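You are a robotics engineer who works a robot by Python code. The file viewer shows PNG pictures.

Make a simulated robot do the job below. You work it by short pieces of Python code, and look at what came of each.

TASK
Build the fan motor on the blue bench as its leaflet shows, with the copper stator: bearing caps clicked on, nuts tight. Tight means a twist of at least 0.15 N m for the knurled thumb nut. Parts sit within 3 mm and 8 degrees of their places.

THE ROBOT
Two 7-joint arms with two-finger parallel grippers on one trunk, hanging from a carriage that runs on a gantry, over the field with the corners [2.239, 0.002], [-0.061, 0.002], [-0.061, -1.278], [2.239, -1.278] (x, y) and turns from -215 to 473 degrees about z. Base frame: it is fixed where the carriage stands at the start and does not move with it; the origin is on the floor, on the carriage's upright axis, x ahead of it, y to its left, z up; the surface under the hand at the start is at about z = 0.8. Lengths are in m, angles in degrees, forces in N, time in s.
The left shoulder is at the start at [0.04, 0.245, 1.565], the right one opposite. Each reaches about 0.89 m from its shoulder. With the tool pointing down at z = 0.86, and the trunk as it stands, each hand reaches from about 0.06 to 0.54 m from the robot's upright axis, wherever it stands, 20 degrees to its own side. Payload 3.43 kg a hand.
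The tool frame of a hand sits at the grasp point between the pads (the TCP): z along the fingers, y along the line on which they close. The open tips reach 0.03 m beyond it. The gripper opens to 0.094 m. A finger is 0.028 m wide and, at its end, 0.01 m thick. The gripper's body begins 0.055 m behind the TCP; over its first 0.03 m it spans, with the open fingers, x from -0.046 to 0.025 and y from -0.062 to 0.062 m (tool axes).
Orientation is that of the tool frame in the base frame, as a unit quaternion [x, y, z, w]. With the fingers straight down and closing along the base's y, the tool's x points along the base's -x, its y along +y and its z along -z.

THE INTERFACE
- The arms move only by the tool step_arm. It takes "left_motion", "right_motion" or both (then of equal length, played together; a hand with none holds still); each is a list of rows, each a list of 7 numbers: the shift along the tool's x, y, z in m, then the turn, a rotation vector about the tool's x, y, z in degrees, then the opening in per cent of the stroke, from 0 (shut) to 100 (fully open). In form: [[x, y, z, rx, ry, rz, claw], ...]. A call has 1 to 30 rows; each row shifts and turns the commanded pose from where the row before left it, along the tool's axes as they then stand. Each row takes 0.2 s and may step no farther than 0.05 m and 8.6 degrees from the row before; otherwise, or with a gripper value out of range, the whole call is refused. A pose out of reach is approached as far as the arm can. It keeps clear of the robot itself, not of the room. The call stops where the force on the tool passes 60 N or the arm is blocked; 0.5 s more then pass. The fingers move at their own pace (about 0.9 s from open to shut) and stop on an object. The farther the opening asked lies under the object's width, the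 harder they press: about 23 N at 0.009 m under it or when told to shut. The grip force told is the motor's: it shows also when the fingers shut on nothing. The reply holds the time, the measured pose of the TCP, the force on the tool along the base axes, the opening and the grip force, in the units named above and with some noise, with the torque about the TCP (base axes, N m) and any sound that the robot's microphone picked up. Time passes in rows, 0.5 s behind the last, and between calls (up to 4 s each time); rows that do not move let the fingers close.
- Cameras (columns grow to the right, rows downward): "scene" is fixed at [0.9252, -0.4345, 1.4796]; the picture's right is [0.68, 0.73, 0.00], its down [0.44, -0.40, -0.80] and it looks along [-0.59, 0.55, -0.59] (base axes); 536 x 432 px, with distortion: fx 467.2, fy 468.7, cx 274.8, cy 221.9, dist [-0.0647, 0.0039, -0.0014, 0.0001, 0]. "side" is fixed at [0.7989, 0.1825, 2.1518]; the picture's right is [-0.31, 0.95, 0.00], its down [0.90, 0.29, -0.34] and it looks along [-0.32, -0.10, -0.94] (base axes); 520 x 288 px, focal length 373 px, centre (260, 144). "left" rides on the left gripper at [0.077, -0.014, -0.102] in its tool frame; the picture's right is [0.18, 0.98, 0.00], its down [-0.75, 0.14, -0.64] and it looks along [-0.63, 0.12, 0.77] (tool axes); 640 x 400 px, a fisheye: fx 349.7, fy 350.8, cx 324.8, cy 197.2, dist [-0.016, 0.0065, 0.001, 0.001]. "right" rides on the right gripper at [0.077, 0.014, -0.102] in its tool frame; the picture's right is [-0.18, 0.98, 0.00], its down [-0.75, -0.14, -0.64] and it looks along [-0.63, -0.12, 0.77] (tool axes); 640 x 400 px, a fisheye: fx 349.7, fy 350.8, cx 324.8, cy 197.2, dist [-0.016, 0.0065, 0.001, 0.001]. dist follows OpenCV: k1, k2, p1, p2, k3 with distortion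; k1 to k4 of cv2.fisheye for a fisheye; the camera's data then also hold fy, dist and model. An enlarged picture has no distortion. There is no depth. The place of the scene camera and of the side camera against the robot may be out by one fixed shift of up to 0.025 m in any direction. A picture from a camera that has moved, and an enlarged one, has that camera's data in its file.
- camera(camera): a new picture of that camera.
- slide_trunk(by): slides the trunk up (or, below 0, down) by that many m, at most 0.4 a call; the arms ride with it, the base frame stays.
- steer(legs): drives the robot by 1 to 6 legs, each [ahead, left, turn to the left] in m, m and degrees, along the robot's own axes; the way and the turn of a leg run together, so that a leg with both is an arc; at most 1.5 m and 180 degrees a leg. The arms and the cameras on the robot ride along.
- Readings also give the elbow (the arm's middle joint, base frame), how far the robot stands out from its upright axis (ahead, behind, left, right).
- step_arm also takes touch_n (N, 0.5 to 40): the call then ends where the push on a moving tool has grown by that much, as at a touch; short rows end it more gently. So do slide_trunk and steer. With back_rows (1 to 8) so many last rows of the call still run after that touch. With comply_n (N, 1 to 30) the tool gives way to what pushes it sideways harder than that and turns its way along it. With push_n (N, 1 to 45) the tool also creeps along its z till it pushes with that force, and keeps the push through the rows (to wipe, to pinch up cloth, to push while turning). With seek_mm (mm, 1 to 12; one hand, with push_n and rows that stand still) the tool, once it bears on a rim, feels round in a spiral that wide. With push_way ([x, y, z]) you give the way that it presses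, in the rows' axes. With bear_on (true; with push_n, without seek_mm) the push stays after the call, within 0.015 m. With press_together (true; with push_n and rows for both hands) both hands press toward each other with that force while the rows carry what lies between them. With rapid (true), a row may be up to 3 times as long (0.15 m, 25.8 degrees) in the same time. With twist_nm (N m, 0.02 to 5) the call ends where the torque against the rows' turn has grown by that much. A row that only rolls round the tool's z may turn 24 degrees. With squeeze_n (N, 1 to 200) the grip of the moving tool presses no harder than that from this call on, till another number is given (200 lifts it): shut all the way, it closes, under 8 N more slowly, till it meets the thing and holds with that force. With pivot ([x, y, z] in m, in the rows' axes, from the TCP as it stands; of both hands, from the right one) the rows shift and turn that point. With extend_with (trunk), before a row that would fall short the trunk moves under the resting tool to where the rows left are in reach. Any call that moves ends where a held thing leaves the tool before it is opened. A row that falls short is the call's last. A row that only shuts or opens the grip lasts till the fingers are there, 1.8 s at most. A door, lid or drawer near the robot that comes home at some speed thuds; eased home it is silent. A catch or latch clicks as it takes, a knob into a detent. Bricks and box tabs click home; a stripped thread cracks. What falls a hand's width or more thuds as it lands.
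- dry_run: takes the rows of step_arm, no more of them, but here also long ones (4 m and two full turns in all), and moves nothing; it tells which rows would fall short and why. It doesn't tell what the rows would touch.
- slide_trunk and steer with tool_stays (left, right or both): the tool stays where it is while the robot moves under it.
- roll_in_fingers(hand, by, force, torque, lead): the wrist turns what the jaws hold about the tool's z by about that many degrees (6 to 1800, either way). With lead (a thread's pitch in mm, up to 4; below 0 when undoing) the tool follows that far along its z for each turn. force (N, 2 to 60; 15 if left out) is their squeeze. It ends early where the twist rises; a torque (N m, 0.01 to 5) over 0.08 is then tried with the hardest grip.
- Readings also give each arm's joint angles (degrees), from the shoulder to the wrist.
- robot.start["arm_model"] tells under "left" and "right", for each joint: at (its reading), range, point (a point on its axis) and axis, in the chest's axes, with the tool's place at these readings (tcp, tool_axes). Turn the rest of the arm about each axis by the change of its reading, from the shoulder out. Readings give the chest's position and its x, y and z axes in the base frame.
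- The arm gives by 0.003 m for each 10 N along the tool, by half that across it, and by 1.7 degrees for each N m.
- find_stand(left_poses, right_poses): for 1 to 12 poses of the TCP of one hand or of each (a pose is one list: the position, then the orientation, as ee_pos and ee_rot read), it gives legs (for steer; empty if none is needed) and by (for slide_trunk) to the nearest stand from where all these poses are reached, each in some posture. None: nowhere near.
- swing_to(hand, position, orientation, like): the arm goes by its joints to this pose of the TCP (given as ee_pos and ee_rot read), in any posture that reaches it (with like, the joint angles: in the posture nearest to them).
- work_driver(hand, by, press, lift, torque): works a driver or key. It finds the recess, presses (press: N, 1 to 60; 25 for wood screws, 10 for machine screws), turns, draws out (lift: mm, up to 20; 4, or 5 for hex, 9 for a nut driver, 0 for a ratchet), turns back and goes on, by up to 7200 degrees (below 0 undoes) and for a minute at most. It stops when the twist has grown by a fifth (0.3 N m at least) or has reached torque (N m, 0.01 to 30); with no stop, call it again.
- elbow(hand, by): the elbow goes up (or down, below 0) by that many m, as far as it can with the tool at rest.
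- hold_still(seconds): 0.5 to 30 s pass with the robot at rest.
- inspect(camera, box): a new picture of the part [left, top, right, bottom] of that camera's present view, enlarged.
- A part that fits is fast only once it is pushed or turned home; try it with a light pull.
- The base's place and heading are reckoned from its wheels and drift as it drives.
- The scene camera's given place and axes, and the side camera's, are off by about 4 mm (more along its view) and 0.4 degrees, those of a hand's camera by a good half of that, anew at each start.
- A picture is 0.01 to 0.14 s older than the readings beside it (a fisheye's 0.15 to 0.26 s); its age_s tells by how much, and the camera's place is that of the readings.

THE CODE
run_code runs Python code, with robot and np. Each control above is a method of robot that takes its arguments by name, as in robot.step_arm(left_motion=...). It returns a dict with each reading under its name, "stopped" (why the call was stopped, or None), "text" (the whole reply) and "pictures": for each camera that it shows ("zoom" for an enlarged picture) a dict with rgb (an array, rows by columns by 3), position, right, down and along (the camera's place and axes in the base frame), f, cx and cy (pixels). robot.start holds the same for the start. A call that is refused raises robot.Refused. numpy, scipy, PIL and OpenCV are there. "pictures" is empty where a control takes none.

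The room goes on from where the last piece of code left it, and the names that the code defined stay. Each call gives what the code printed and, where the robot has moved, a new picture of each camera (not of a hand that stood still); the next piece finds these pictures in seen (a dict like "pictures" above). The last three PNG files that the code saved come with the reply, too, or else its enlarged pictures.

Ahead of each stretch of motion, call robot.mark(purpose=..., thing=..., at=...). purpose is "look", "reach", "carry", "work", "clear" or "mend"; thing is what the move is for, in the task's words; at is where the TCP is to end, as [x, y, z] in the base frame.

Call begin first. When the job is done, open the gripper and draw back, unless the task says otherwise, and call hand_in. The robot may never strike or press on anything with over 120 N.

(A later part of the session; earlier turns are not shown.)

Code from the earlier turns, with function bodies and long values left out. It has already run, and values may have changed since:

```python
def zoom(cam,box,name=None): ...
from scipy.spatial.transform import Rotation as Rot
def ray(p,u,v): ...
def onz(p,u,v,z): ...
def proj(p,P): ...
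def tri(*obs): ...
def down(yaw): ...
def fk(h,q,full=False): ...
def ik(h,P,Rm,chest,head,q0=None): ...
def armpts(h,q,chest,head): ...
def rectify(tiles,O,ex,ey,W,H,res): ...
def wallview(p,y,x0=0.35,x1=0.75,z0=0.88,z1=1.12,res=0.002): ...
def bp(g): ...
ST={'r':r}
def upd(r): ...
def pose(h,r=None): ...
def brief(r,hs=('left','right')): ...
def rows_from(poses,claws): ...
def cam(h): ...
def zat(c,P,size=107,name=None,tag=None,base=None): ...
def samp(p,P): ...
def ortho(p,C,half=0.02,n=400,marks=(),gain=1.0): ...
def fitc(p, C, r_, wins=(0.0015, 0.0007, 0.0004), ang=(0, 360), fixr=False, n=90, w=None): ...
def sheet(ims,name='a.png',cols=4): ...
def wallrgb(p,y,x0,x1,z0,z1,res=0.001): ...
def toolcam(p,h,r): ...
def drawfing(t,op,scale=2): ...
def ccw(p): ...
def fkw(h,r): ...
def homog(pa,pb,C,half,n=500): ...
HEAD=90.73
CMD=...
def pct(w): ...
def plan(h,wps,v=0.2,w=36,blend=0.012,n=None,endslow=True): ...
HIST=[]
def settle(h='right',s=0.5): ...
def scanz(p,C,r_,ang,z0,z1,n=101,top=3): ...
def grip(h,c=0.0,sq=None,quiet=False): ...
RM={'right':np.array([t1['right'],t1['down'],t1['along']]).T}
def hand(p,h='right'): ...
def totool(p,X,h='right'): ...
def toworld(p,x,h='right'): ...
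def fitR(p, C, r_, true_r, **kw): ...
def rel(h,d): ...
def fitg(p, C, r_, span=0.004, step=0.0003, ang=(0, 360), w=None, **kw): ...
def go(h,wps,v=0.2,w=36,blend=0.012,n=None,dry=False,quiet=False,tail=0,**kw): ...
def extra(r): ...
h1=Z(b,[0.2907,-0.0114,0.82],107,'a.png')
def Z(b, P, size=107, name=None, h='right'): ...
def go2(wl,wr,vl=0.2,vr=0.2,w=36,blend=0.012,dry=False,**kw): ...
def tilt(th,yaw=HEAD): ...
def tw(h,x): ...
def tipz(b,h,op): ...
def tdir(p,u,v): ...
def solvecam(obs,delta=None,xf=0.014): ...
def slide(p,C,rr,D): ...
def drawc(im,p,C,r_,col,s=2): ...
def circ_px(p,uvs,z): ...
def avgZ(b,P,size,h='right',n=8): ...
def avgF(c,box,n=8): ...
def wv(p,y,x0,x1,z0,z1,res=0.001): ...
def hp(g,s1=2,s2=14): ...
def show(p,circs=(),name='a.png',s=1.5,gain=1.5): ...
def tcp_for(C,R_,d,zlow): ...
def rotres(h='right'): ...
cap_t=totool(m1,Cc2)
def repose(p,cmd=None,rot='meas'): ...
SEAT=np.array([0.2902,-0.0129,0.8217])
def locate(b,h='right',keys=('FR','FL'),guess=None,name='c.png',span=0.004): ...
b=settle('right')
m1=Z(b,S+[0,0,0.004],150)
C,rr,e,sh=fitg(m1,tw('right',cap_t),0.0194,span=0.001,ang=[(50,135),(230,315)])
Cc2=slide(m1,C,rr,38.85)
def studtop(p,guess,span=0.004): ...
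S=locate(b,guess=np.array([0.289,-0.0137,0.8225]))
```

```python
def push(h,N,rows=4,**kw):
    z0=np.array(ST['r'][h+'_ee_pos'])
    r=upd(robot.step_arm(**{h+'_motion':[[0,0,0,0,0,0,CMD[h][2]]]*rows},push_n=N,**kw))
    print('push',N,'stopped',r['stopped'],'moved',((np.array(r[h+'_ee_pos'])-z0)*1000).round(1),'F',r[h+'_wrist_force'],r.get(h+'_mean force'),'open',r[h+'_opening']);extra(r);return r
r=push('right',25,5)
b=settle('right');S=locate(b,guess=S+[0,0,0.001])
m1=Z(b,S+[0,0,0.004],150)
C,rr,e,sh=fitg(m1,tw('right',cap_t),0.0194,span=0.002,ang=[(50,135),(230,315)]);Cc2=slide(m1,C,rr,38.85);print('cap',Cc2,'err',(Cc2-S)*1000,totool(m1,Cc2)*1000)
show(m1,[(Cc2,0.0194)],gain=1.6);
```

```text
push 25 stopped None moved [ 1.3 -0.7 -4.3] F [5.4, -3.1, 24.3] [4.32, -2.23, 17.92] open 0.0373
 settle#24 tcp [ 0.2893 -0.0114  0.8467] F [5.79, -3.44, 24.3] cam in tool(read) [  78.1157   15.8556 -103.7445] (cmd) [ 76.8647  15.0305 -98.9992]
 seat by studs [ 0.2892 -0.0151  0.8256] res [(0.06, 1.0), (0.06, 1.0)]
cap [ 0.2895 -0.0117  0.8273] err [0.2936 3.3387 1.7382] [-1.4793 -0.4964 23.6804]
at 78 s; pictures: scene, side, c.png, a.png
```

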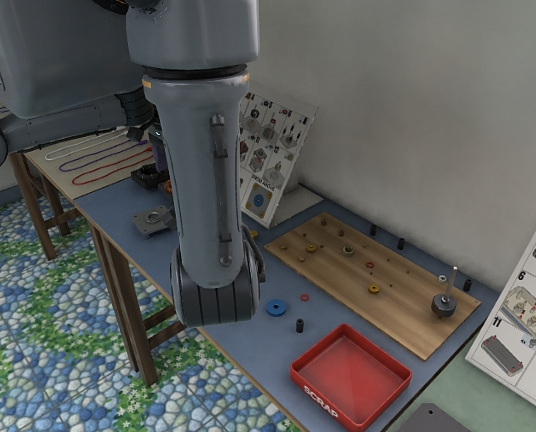

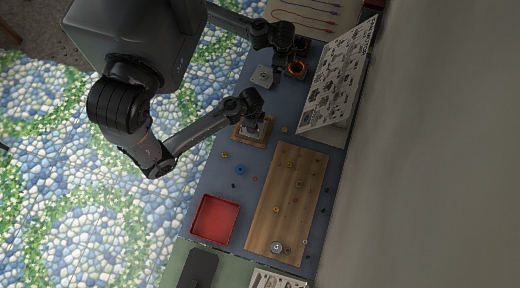

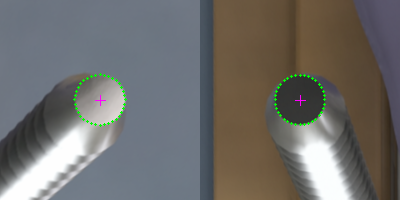

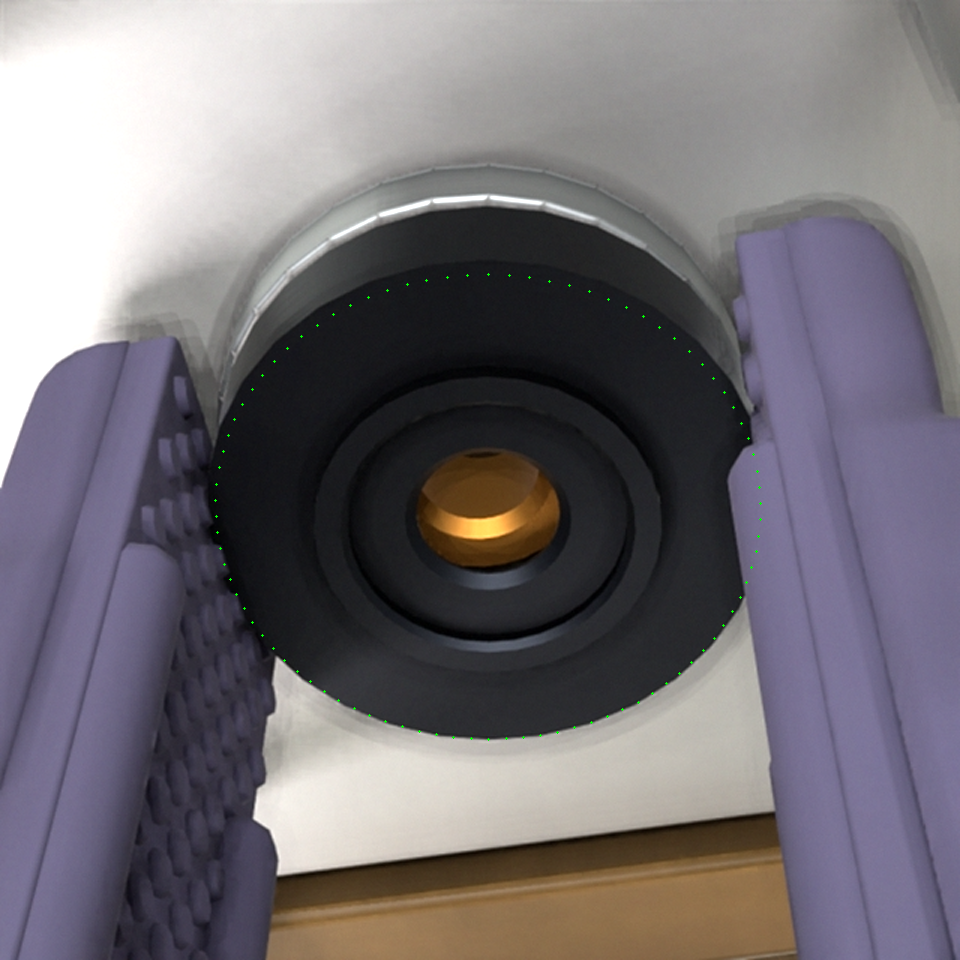

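```python
print(r['text'][-400:]);print([k for k in r.keys()])
C0,r0=circ_px(m1,np.array([(300,322),(400,272),(490,260),(600,282),(680,333),(300,677),(400,727),(490,739),(600,722),(700,655)])/1.5,0.829)
C,rr,e,sh=fitc(m1,C0,r0,wins=(0.0003,0.0002),ang=[(50,135),(230,315)]);Cc2=slide(m1,C,rr,38.85);print('cap',Cc2,e,sh,'rel seat',(Cc2-S)*1000,totool(m1,Cc2)*1000)
print('cap bottom',scanz(m1,Cc2,0.01943,(240,300),Cc2[2]-0.02,Cc2[2]-0.002,top=5))
H1=repose(h1);Cs=SEAT
print('seat wall foot',scanz(H1,Cs,0.0164,(240,300),0.812,0.823,top=4))
for r_ in (0.0188,0.0194): print('step',r_,scanz(H1,Cs,r_,(240,300),0.805,0.823,top=5))
Cst=fitg(H1,Cs-[0,0,0.0045],0.019,span=0.001);print(Cst)
show(H1,[(Cs,0.0164),(Cs-[0,0,0.0045],0.0164),(Cs-[0,0,0.0045],0.0194),(Cs-[0,0,0.0105],0.0194)],gain=1.3);
```

```text
6.6, 94.5, 8.9, -85.7, 47.7]
right_elbow: [0.5832, -0.2136, 1.0956]
right joints allow a turn about the tool's z of: [130.0, -360.0]
trunk travel left (down, up): [-0.587, 0.194]
robot x, y, heading: [0.3218, -0.2429, 90.7]
stands out: [0.324, 0.146, 0.338, 0.333]
chest position: [0.3233, -0.2431, 1.4346]
chest axes: [[-0.0127, 0.9999, 0.0001], [-0.9999, -0.0127, -0.0009], [-0.0009, -0.0001, 1.0]]
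['stopped', 'text', 'time', 'left_ee_pos', 'left_ee_rot', 'left_wrist_force', 'left_mean force', 'left_ft_torque', 'left_opening', 'left_grasp_force', 'left_joint angles', 'left_elbow', 'right_ee_pos', 'right_ee_rot', 'right_wrist_force', 'right_mean force', 'right_ft_torque', 'right_opening', 'right_grasp_force', 'right_joint angles', 'right_elbow', "right joints allow a turn about the tool's z of", 'trunk travel left (down, up)', 'robot x, y, heading', 'stands out', 'chest position', 'chest axes', 'pictures']
cap [ 0.2891 -0.0141  0.8303] 0.022527434792123796 1.0 rel seat [-0.1087  0.9515  4.7438] [ 0.8858 -0.0507 20.6634]
cap bottom [(np.float64(0.8204), 25.7), (np.float64(0.8222), 24.7), (np.float64(0.8213), 24.6), (np.float64(0.8159), 3.4), (np.float64(0.8168), 2.6)]
seat wall foot [(np.float64(0.8175), 8.8), (np.float64(0.8185), 7.8), (np.float64(0.8219), 5.6), (np.float64(0.8152), 1.8)]
step 0.0188 [(np.float64(0.8169), 34.1), (np.float64(0.8178), 24.3), (np.float64(0.812), 5.4), (np.float64(0.8129), 3.3), (np.float64(0.8104), 2.8)]
step 0.0194 [(np.float64(0.8187), 31.2), (np.float64(0.8196), 20.3), (np.float64(0.8138), 6.9), (np.float64(0.8149), 3.2), (np.float64(0.8122), 2.6)]
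(array([ 0.2901, -0.0125,  0.8172]), np.float64(0.01923962680758613), 0.05487794338760767, 0.7888888888888889)
at 78 s; pictures: a.png
```

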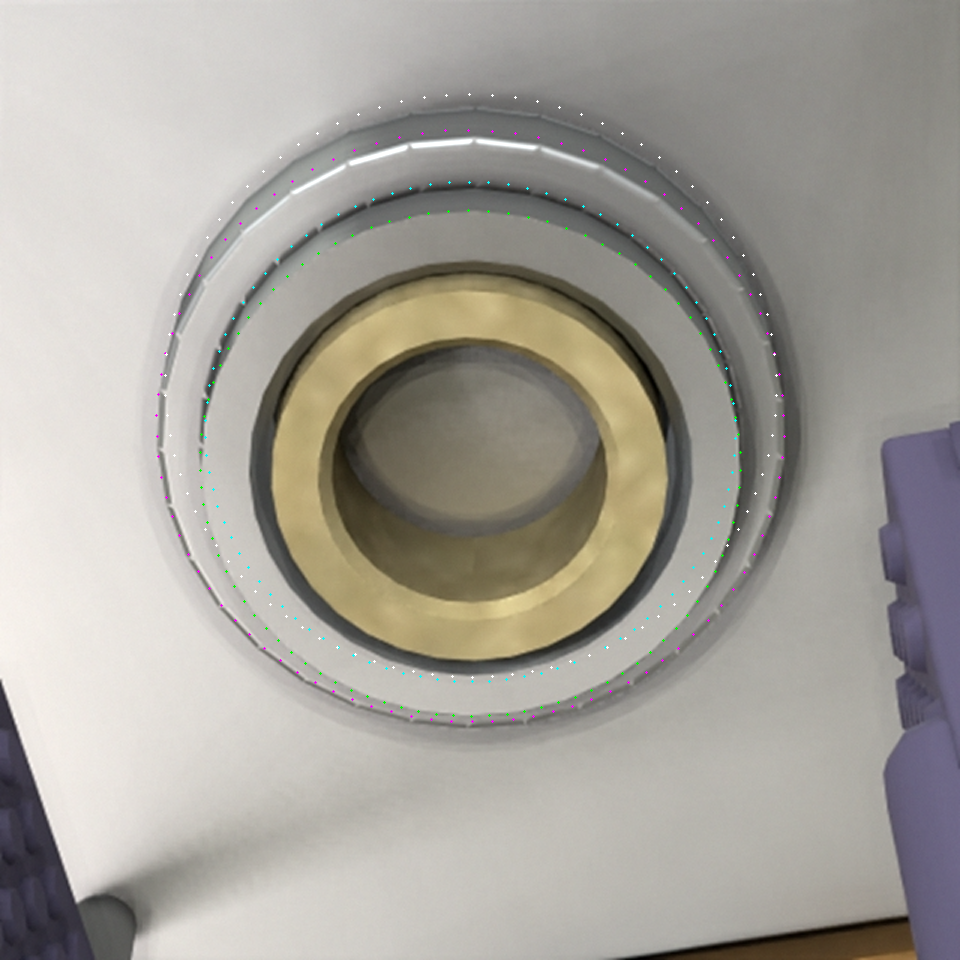

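```python
def step(h,d,c=None,tail=2,**kw):
    # small relative step in base axes, with the mean force afterwards
    c=CMD[h][2] if c is None else c
    x=CMD[h][1].inv().apply(np.array(d,float))
    r=upd(robot.step_arm(**{h+'_motion':[[float(x[0]),float(x[1]),float(x[2]),0,0,0,c]]+[[0,0,0,0,0,0,c]]*tail},**kw))
    CMD[h][0]=CMD[h][0]+np.array(d,float);CMD[h][2]=c
    print('step',np.array(d)*1000,'stop',r['stopped'],'pos',r[h+'_ee_pos'],'F',r.get(h+'_mean force'),r[h+'_wrist_force'],'T',r[h+'_ft_torque'],'open',r[h+'_opening']);extra(r);return r
CMD['right'][0][2]=0.8484-0.0072
robot.mark(purpose='work',thing='black bearing cap: light pull to try the fit',at=[0.2891,-0.0133,0.85])
r=step('right',[0,0,0.0065],tail=3)
r=step('right',[0,0,0.002],tail=3)
```

```text
step [0.  0.  6.5] stop None pos [0.289, -0.0116, 0.8468] F [1.63, -0.77, 7.87] [2.3, -0.5, 8.1] T [-0.03, -0.05, 0.02] open 0.0373
step [0. 0. 2.] stop None pos [0.2891, -0.0115, 0.8468] F [0.58, -0.46, 2.97] [0.8, 0.0, 2.8] T [-0.01, -0.02, 0.0] open 0.0373
at 79 s; pictures: scene, side
```

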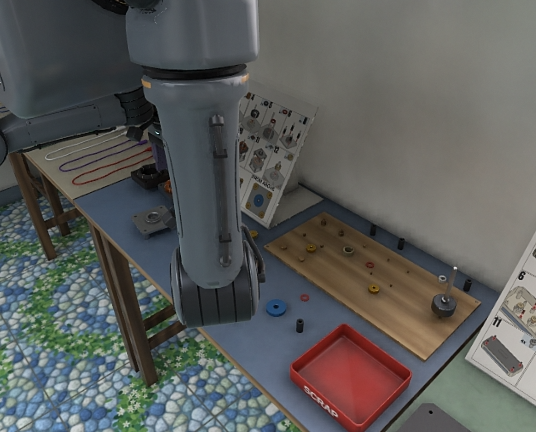

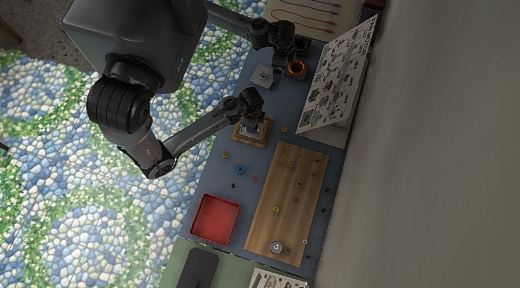

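```python
r=step('right',[0,0,0.0025],tail=4)
CMD['right'][0][2]=0.8497
b=settle('right');S=locate(b,guess=np.array([0.2892,-0.0145,0.8245]))
m4=Z(b,S+[0,0,0.004],150)
C,rr,e,sh=fitg(m4,tw('right',[0.0009,0,0.0207]),0.0194,span=0.001,ang=[(50,135),(230,315)]);Cc2=slide(m4,C,rr,38.85);print('cap',Cc2,e,sh,'err',(Cc2-S)*1000,totool(m4,Cc2)*1000)
show(m4,[(Cc2,0.0194),(S-[0,0,0.0036],0.01915)],gain=1.6);
```

```text
step [0.  0.  2.5] stop None pos [0.2881, -0.0125, 0.8492] F [1.12, 0.79, -0.43] [1.5, 0.1, 0.1] T [0.02, -0.04, -0.01] open 0.0373
 settle#25 tcp [ 0.2881 -0.0125  0.8492] F [1.28, 0.87, -0.22] cam in tool(read) [  76.5775   15.5067 -101.0356] (cmd) [  76.3508   16.1241 -100.1   ]
 seat by studs [ 0.2894 -0.0145  0.8232] res [(0.02, 0.96), (0.02, 1.0)]
cap [ 0.2891 -0.0142  0.8292] 0.029308721842563612 1.0 err [-0.3582  0.3582  6.0011] [ 0.9618 -0.0013 20.4488]
at 81 s; pictures: scene, side, c.png, a.png
```

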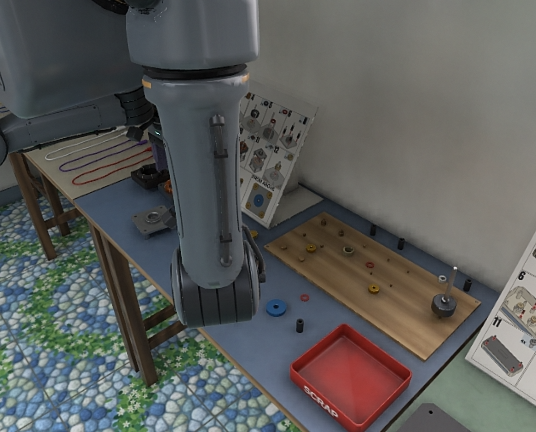

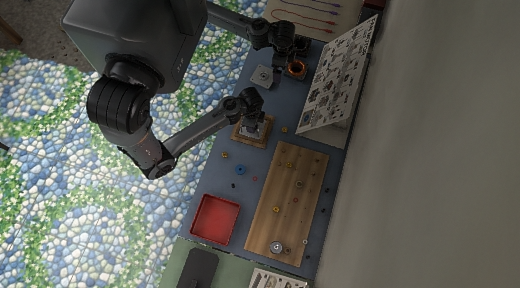

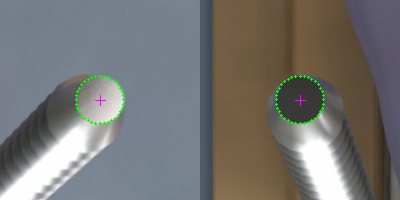

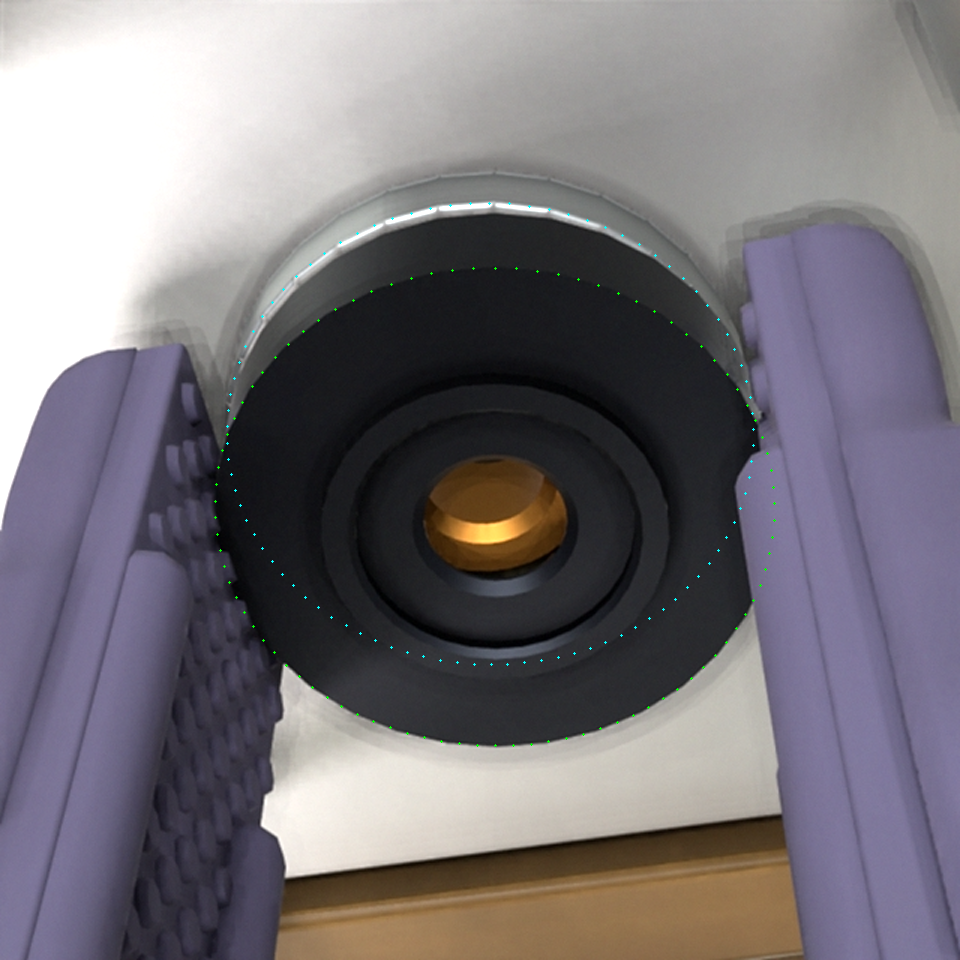

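```python
robot.mark(purpose='work',thing='press the black bearing cap on with the fingertips till it clicks',at=[0.2894,-0.0139,0.861])
r=step('right',[0.0003,0.0002,-0.0014],tail=1)
grip('right',pct(0.046),quiet=True)
go('right',[([0.2894,-0.0135,0.866],None,pct(0.044))],v=0.06,quiet=True)
b=settle('right');S=locate(b,guess=np.array([0.2894,-0.0143,0.823]))
m5=Z(b,S+[0,0,0.004],130)
C,rr,e,sh=fitg(m5,S+[0,0.0005,0.005],0.0194,span=0.001,ang=[(30,150),(210,330)]);Cc2=slide(m5,C,rr,38.85);print('cap',Cc2,e,sh,'err',(Cc2-S)*1000,totool(m5,Cc2)*1000)
show(m5,[(Cc2,0.0194),(S-[0,0,0.0036],0.01915)],gain=1.6);
```

```text
step [ 0.3  0.2 -1.4] stop None pos [0.2882, -0.0115, 0.8481] F None [0.7, 1.0, -0.4] T [0.05, -0.06, -0.02] open 0.0373
 settle#26 tcp [ 0.2897 -0.0122  0.8661] F [-0.19, 0.16, 0.13] cam in tool(read) [  77.2116   15.8506 -102.4655] (cmd) [  76.418    14.7748 -102.3   ]
 seat by studs [ 0.2895 -0.015   0.8227] res [(0.02, 1.0), (0.02, 1.0)]
cap [ 0.2893 -0.0145  0.8272] 0.02296121348037937 1.0 err [-0.2308  0.5492  4.5116] [ 1.1739  0.0359 38.814 ]
at 84 s; pictures: scene, right, side, c.png, a.png
```

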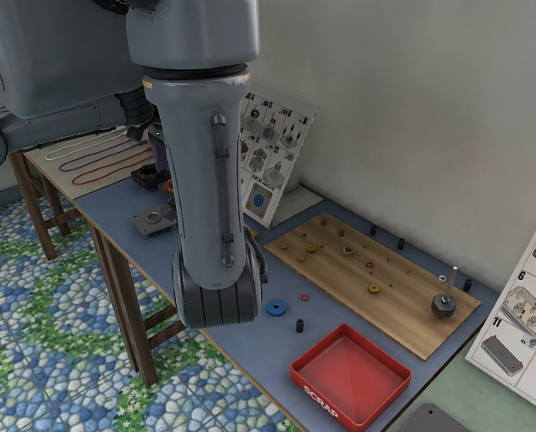

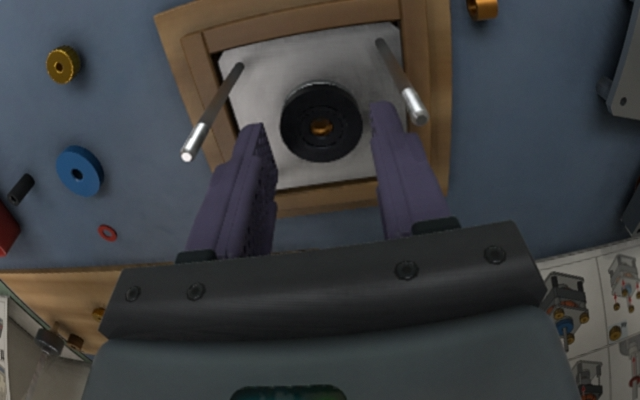

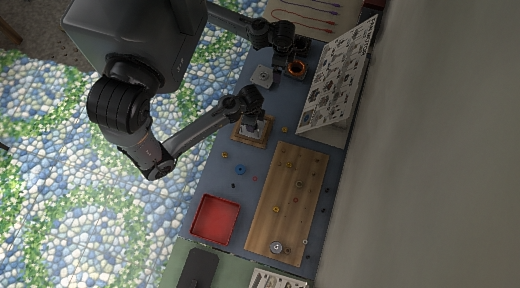

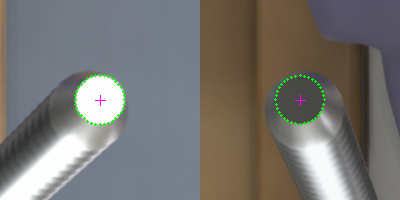

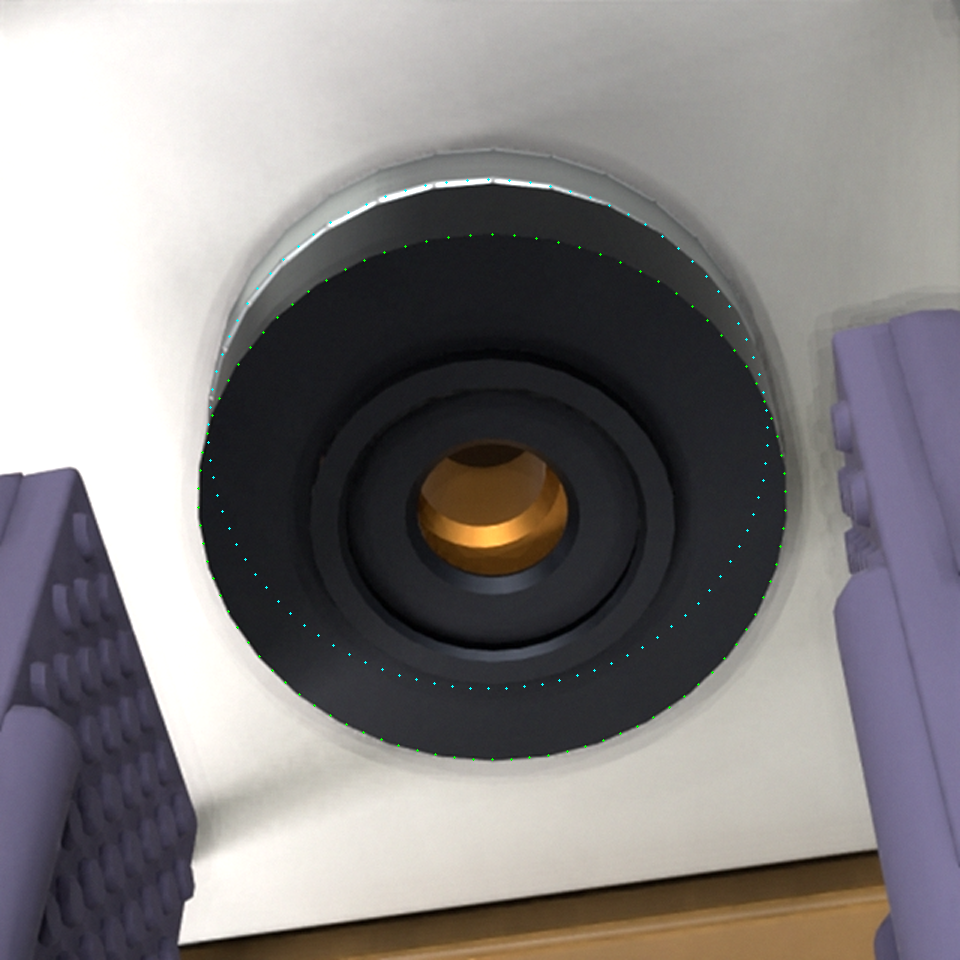

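```python
go('right',[([0.2893,-0.0145,0.8645],None,pct(0.006))],n=4,quiet=True)
go('right',[([0.2893,-0.0145,0.860],)],v=0.02,n=2)
r=push('right',40,8)
print(r['text'])
b=settle('right');S=locate(b,guess=np.array([0.2894,-0.0145,0.8235]))
m6=Z(b,S+[0,0,0.004],130);show(m6,[(S-[0,0,0.0036],0.01915)],gain=1.6);
```

```text
t=86.3 right   cmd [ 0.2893 -0.0145  0.86  ] read-cmd [-0.5  2.   1.3] rot [0.2 0.2 0.2] F [0.6, 0.2, -0.9] open 0.0055 0.0
push 40 stopped None moved [-0.1 -0.4 -3.3] F [6.6, -6.1, 38.8] [5.49, -4.84, 31.38] open 0.0055
 > heard: snap
time: 88.1
left_ee_pos: [0.0767, 0.0318, 0.9405]
left_ee_rot: [0.712, -0.702, -0.001, 0.0]
left_wrist_force: [-0.4, -0.6, -0.4]
left_mean force: [0.02, 0.0, -0.03]
left_ft_torque: [0.0, 0.02, 0.02]
left_opening: 0.0919
left_grasp_force: 0.0
left_joint angles: [-25.9, 6.7, -8.1, 123.7, 18.8, -97.4, -8.4]
left_elbow: [0.041, -0.3271, 1.1174]
right_ee_pos: [0.2887, -0.0129, 0.858]
right_ee_rot: [0.713, -0.701, -0.002, 0.0]
right_wrist_force: [6.6, -6.1, 38.8]
right_mean force: [5.49, -4.84, 31.38]
right_ft_torque: [-0.21, -0.27, 0.01]
right_opening: 0.0055
right_grasp_force: 0.1
right_joint angles: [-5.2, 7.4, -56.9, 96.4, 9.3, -87.2, 47.6]
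right_elbow: [0.5866, -0.2135, 1.0959]
right joints allow a turn about the tool's z of: [140.0, -360.0]
trunk travel left (down, up): [-0.587, 0.194]
robot x, y, heading: [0.3218, -0.2428, 90.7]
stands out: [0.324, 0.146, 0.338, 0.334]
chest position: [0.3216, -0.2436, 1.4349]
chest axes: [[-0.0127, 0.9999, 0.0001], [-0.9999, -0.0127, -0.0009], [-0.0009, -0.0001, 1.0]]
heard: snap
 settle#27 tcp [ 0.2887 -0.0129  0.858 ] F [6.57, -5.79, 39.59] cam in tool(read) [  78.4901   13.9239 -101.6857] (cmd) [ 77.2294  13.8851 -99.5   ]
 seat by studs [ 0.2893 -0.0148  0.8251] res [(0.0, 1.0), (0.0, 1.0)]
at 89 s; pictures: scene, right, side, c.png, a.png
```

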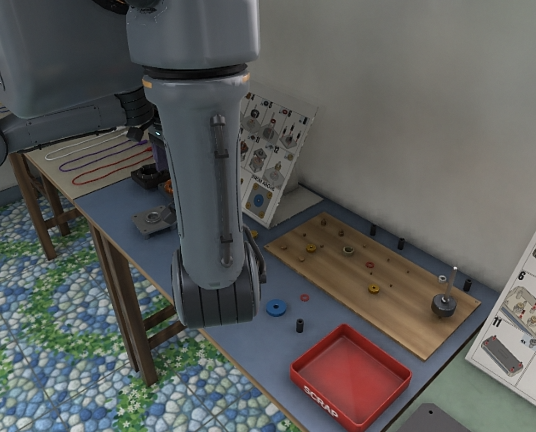

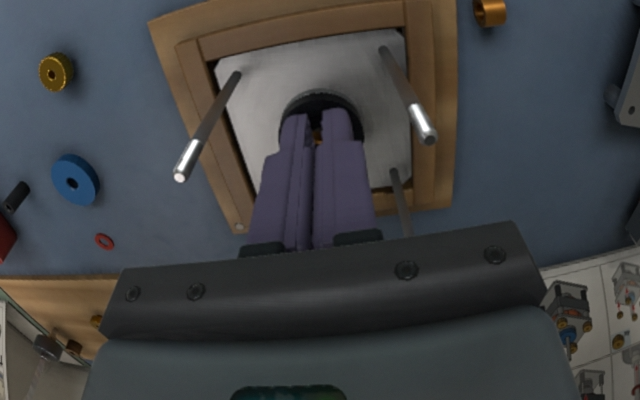

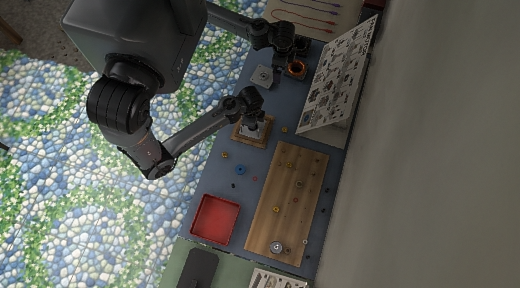

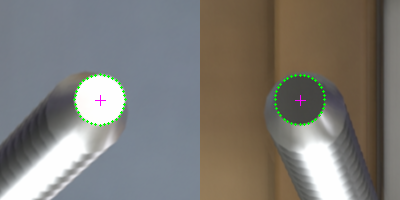

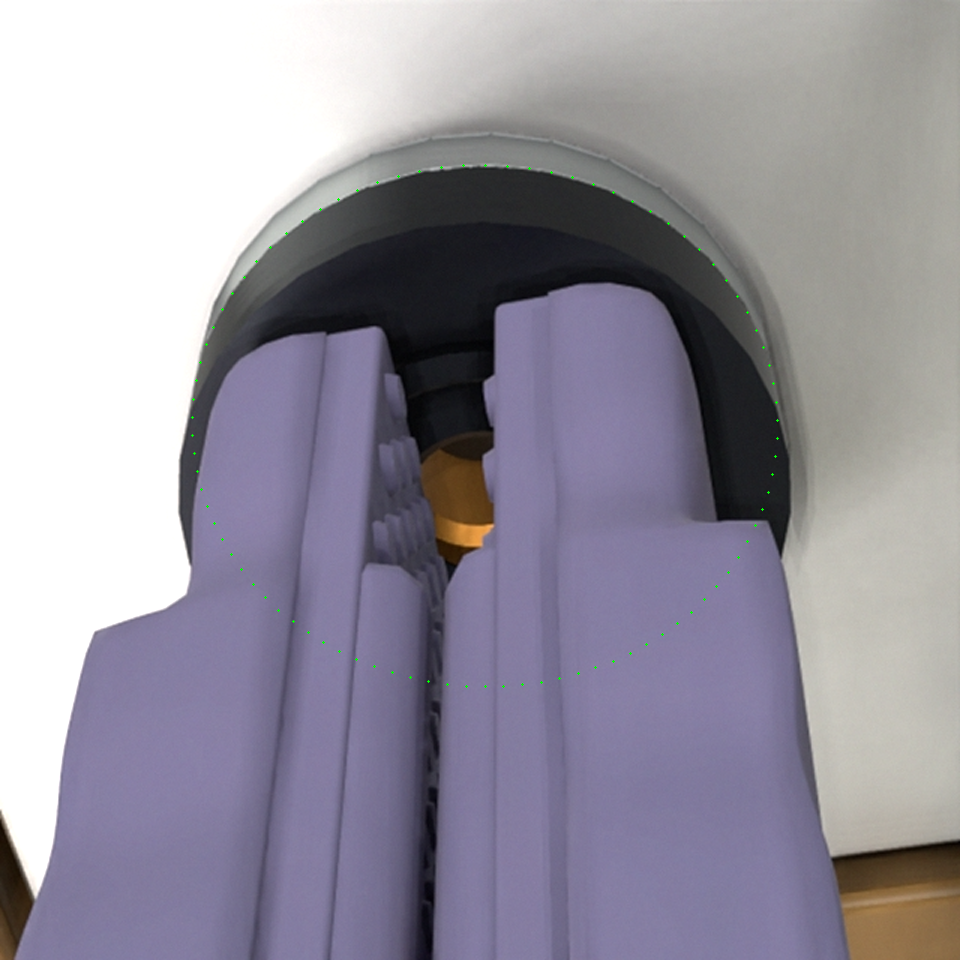

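```python
CMD['right'][0][2]=0.8418
robot.mark(purpose='work',thing='black bearing cap: light pull to try the fit',at=[0.2893,-0.0145,0.853])
go('right',[([0.2893,-0.0145,0.8615],)],v=0.06,quiet=True)
go('right',[([0.2893,-0.0145,0.8625],None,pct(0.047))],n=3,quiet=True)
go('right',[([0.2893,-0.0145,0.8515],)],v=0.04)
grip('right',0,15,quiet=True)
b=settle('right');S=locate(b,guess=np.array([0.2894,-0.0145,0.8228]))
r=step('right',[0,0,0.0015],tail=4)
b=settle('right');S=locate(b,guess=S)
m7=Z(b,S+[0,0,0.004],130)
C,rr,e,sh=fitg(m7,S+[0,0.0005,0.0045],0.0194,span=0.001,ang=[(50,135),(230,315)]);Cc2=slide(m7,C,rr,38.85);print('cap',Cc2,e,sh,'err',(Cc2-S)*1000,totool(m7,Cc2)*1000)
show(m7,[(Cc2,0.0194),(S-[0,0,0.0036],0.01915)],gain=1.6);
```

```text
t=92.1 right   cmd [ 0.2893 -0.0145  0.8515] read-cmd [-0.3  1.9  1.5] rot [0.2 0.2 0.2] F [0.6, -0.3, 0.1] open 0.0471 0.1
 settle#28 tcp [ 0.2894 -0.0126  0.8531] F [0.02, 0.26, 0.41] cam in tool(read) [  78.6053   16.2837 -101.713 ] (cmd) [  77.2064   15.6849 -103.    ]
 seat by studs [ 0.2891 -0.0142  0.8216] res [(0.04, 1.0), (0.04, 1.0)]
step [0.  0.  1.5] stop None pos [0.2895, -0.0127, 0.8534] F [0.28, 0.1, -1.86] [-0.2, -0.4, -1.9] T [0.01, -0.03, -0.01] open 0.0379
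 settle#29 tcp [ 0.2894 -0.0126  0.8535] F [-0.42, 0.24, -1.99] cam in tool(read) [  78.7053   16.2854 -101.7135] (cmd) [  77.3064   15.6862 -101.9   ]
 seat by studs [ 0.2891 -0.0142  0.8231] res [(0.06, 1.0), (0.06, 1.0)]
cap [ 0.2893 -0.0135  0.8267] 0.023189854245351388 1.0 err [0.2094 0.7666 3.6482] [-0.899  -0.0176 26.2801]
at 95 s; pictures: scene, right, side, c.png, a.png
```

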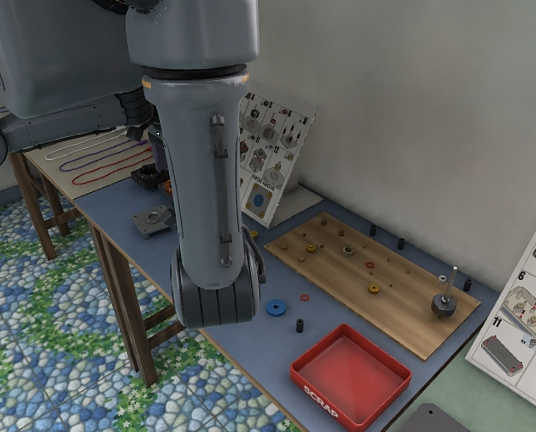

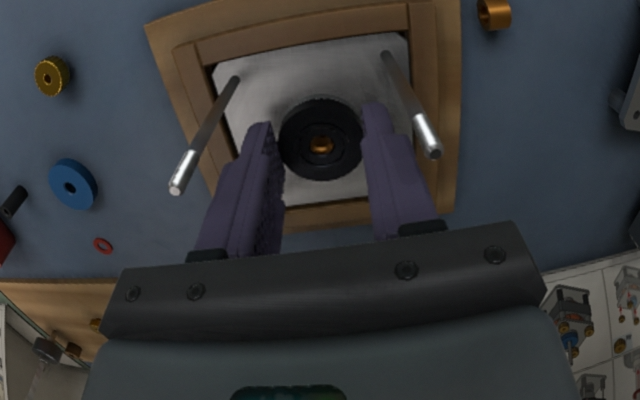

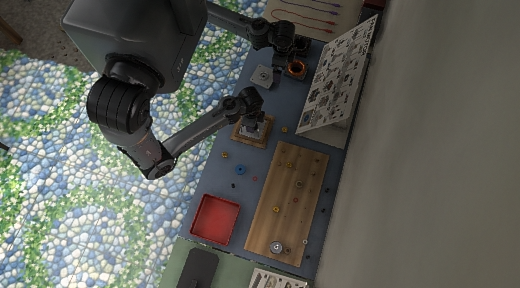

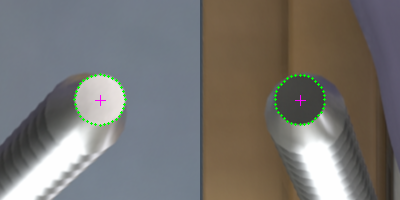

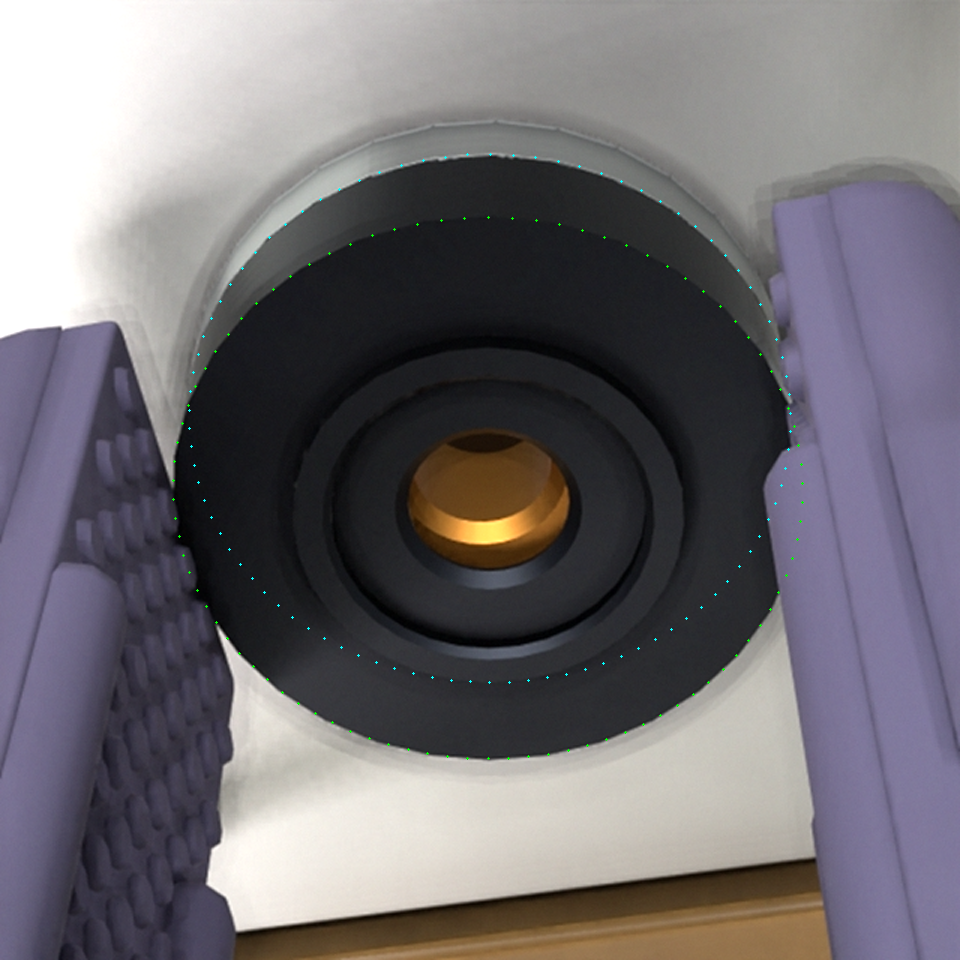

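```python
r=step('right',[0,0,-0.001],tail=0)
robot.mark(purpose='clear',thing='black bearing cap',at=[0.2893,-0.0145,0.868])
grip('right',pct(0.046),quiet=True)
go('right',[([0.2893,-0.0145,0.872],)],v=0.08,quiet=True)
b=settle('right');S=locate(b,guess=np.array([0.2892,-0.0142,0.822]),name=None)
m8=Z(b,S+[0,0,0.004],110)
C,rr,e,sh=fitg(m8,S+[0,0.0007,0.0037],0.0194,span=0.001,ang=[(30,150),(210,330)]);Cc2=slide(m8,C,rr,38.85);print('cap',Cc2,e,sh,'rel',(Cc2-S)*1000)
Cri=fitg(m8,Cc2+[0,0,0.0015],0.0101,span=0.0006,step=0.0002,wins=(0.0003,0.0002));print('ring in',Cri)
Cro=fitg(m8,Cc2+[0,0,0.0015],0.0119,span=0.0006,step=0.0002,wins=(0.0003,0.0002));print('ring out',Cro)
Ch=fitg(m8,Cc2,0.0057,span=0.0006,step=0.0002,wins=(0.0003,0.0002));print('hole',Ch)
show(m8,[(Cc2,0.0194),Cri[:2],Cro[:2],Ch[:2]],gain=2.5);
m9=Z(b,[0.479,0.057,0.802],80)
print(fitg(m9,[0.479,0.057,0.802],0.009,span=0.004,w=(-1,1,1)))
robot.mark(purpose='reach',thing='first red washer',at=[0.479,0.057,0.85])
go('right',[([0.31,-0.0135,0.874],None,pct(0.036)),([0.385,-0.0125,0.876],),([0.47,0.05,0.87],None,pct(0.03)),([0.479,0.057,0.85],down(HEAD))],v=0.2,blend=0.008)
b=settle('right')
n1=Z(b,[0.479,0.057,0.802],80)
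C,rr,e,sh=fitg(n1,[0.479,0.057,0.802],0.009,span=0.003,w=(-1,1,1),ang=(-20,200));print(C,rr*2000,e,sh)
Ci=fitg(n1,C,0.0045,span=0.0008,w=(1,-1,-1),ang=(180,360));print(Ci)
print(scanz(n1,C,rr,(230,310),0.796,0.804))
show(n1,[(C,rr),Ci[:2]],'b.png');
```

```text
step [ 0.  0. -1.] stop None pos [0.2895, -0.0127, 0.8531] F None [0.4, -0.3, -0.5] T [-0.01, 0.0, 0.01] open 0.0379
 settle#30 tcp [ 0.2893 -0.0143  0.8716] F [0.57, 0.27, 0.35] cam in tool(read) [  77.3165   15.3632 -102.7088] (cmd) [  77.6166   14.8901 -102.    ]
 seat by studs [ 0.2886 -0.0135  0.8221] res [(0.13, 1.0), (0.13, 0.83)]
cap [ 0.2889 -0.0128  0.8254] 0.029418130257904962 0.9875 rel [0.269  0.7445 3.2623]
ring in (array([ 0.2889, -0.0128,  0.8269]), np.float64(0.01016506085049874), 0.018367581821408796, 1.0)
ring out (array([ 0.2889, -0.0128,  0.8269]), np.float64(0.01196421062937378), 0.01930656099956643, 1.0)
hole (array([ 0.2889, -0.0128,  0.8254]), np.float64(0.00578083074369172), 0.019894006814783014, 0.9888888888888889)
(array([0.4778, 0.0571, 0.802 ]), np.float64(0.00913524801889888), 0.06737109749250549, 0.7555555555555555)
t=100.7 right   cmd [0.479 0.057 0.85 ] read-cmd [-0.6  2.5  0.9] rot [ 0.5 -0.3 -0.1] F [-1.2, 0.4, -0.8] open 0.0297 0.0
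 settle#31 tcp [0.4781 0.0594 0.8509] F [-0.28, -0.06, 0.2] cam in tool(read) [  78.5761   14.3191 -102.1513] (cmd) [  77.0039   15.8824 -102.3   ]
[0.4794 0.0556 0.802 ] 17.957020658418628 0.018047584296677216 0.9555555555555556
(array([0.4794, 0.0554, 0.802 ]), np.float64(0.004434169181597403), 0.01394429112764944, 1.0)
[(np.float64(0.8001), 5.8), (np.float64(0.8021), 3.3), (np.float64(0.799), 1.0)]
at 101 s; pictures: scene, right, side, a.png, b.png
```

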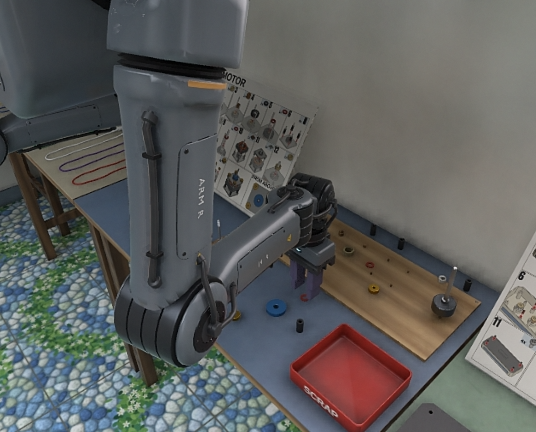

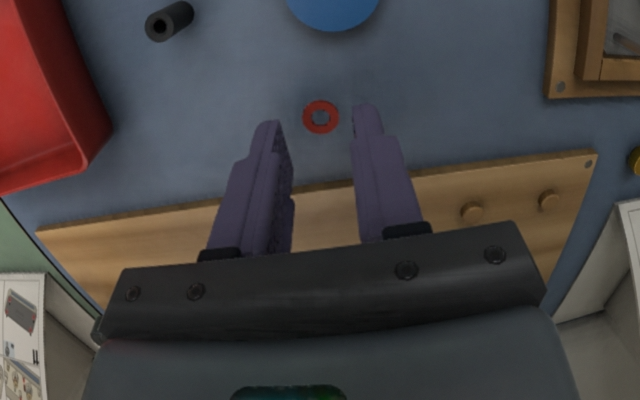

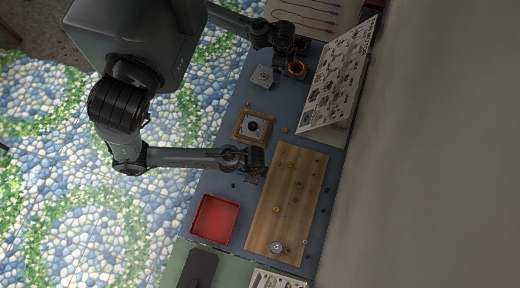

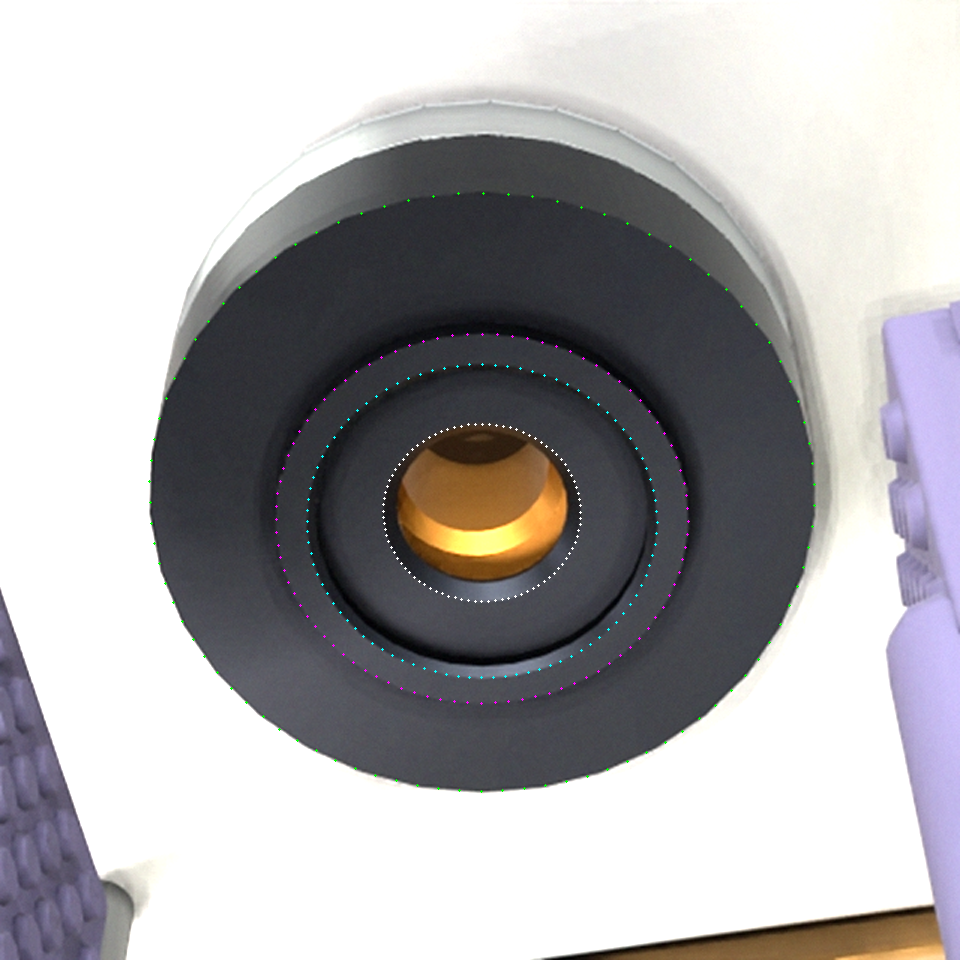

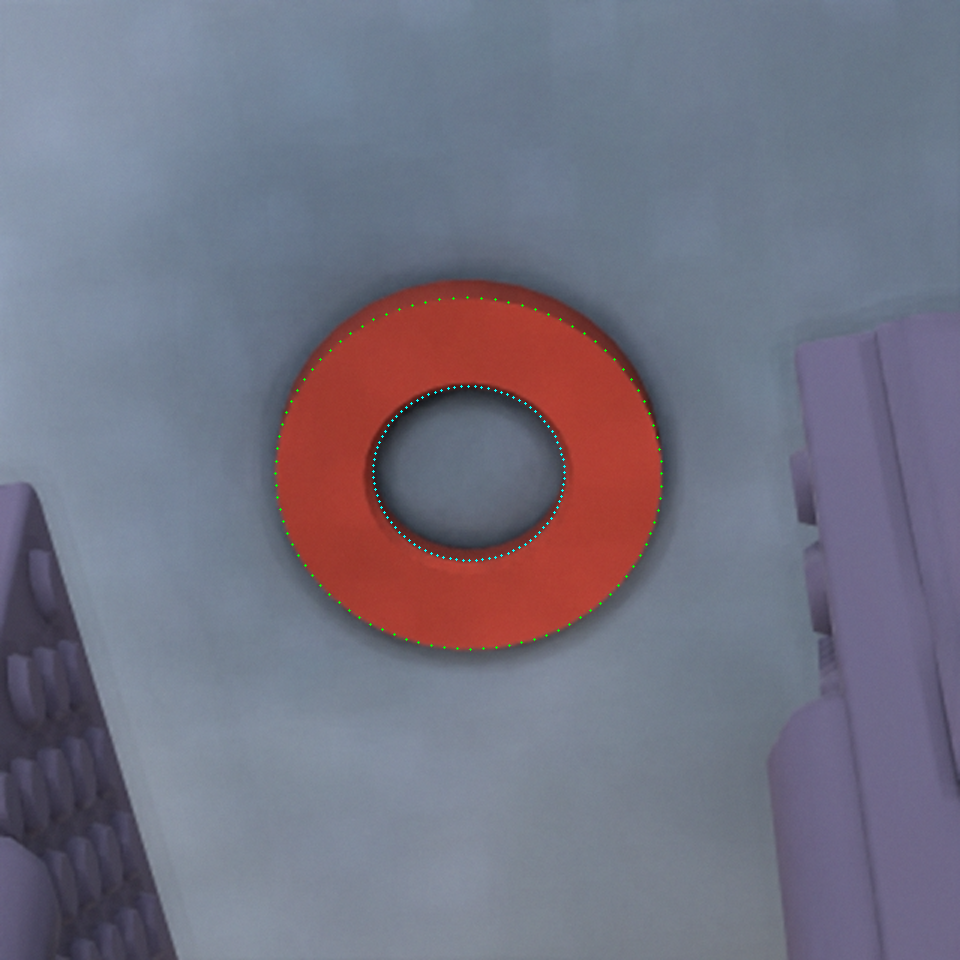

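```python
def level(h='right'):
    x=[y for y in HIST if y['h']==h][-1]
    CMD[h][1]=Rot.concatenate([pose(h,x['r'])[1],Rot.from_matrix(ccw(x['b']))*RM[h].inv()]).mean()
print(rotres());level()
robot.mark(purpose='reach',thing='first red washer',at=[0.4794,0.0556,0.83])
go('right',[([0.4794,0.0556,0.834],down(HEAD),pct(0.026))],v=0.06,quiet=True)
go('right',[([0.4794,0.0556,0.8275],)],v=0.01,touch_n=2)
b=settle('right');print(rotres())
n2=Z(b,[0.4794,0.0556,0.802],80)
C,rr,e,sh=fitg(n2,[0.4794,0.0556,0.802],0.009,span=0.002,w=(-1,1,1),ang=(20,160));C,rr,e,sh=fitc(n2,C,rr,wins=(0.0003,0.0002));Cw=slide(n2,C,rr,17.9);print(C,rr*2000,e,sh,totool(n2,Cw)*1000)
show(n2,[(C,rr)]);
```

```text
(array([ 0.49, -0.32, -0.08]), array([ 0.48, -0.17, -0.19]))
t=103.8 right STOP: stopped in row 6 (right hand): the force on the tool changed by as much as was asked; the commanded pose now lies on the row's line, as far along as the tool got cmd [0.4794 0.0556 0.8297] read-cmd [-0.3  1.8  0. ] rot [0.1 0.2 0.4] F [-0.1, -0.1, -0.3] open 0.0269 0.2
 settle#32 tcp [0.479  0.0573 0.8297] F [-0.09, 0.03, 0.34] cam in tool(read) [  78.6697   15.3975 -102.6505] (cmd) [  77.2179   14.785  -102.6035]
(array([0.08, 0.24, 0.4 ]), array([0.1 , 0.19, 0.4 ]))
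[0.4792 0.0562 0.802 ] 17.896552432706898 0.01141244884473886 1.0 [-0.5365  0.0874 27.7233]
at 104 s; pictures: scene, right, side, a.png
```

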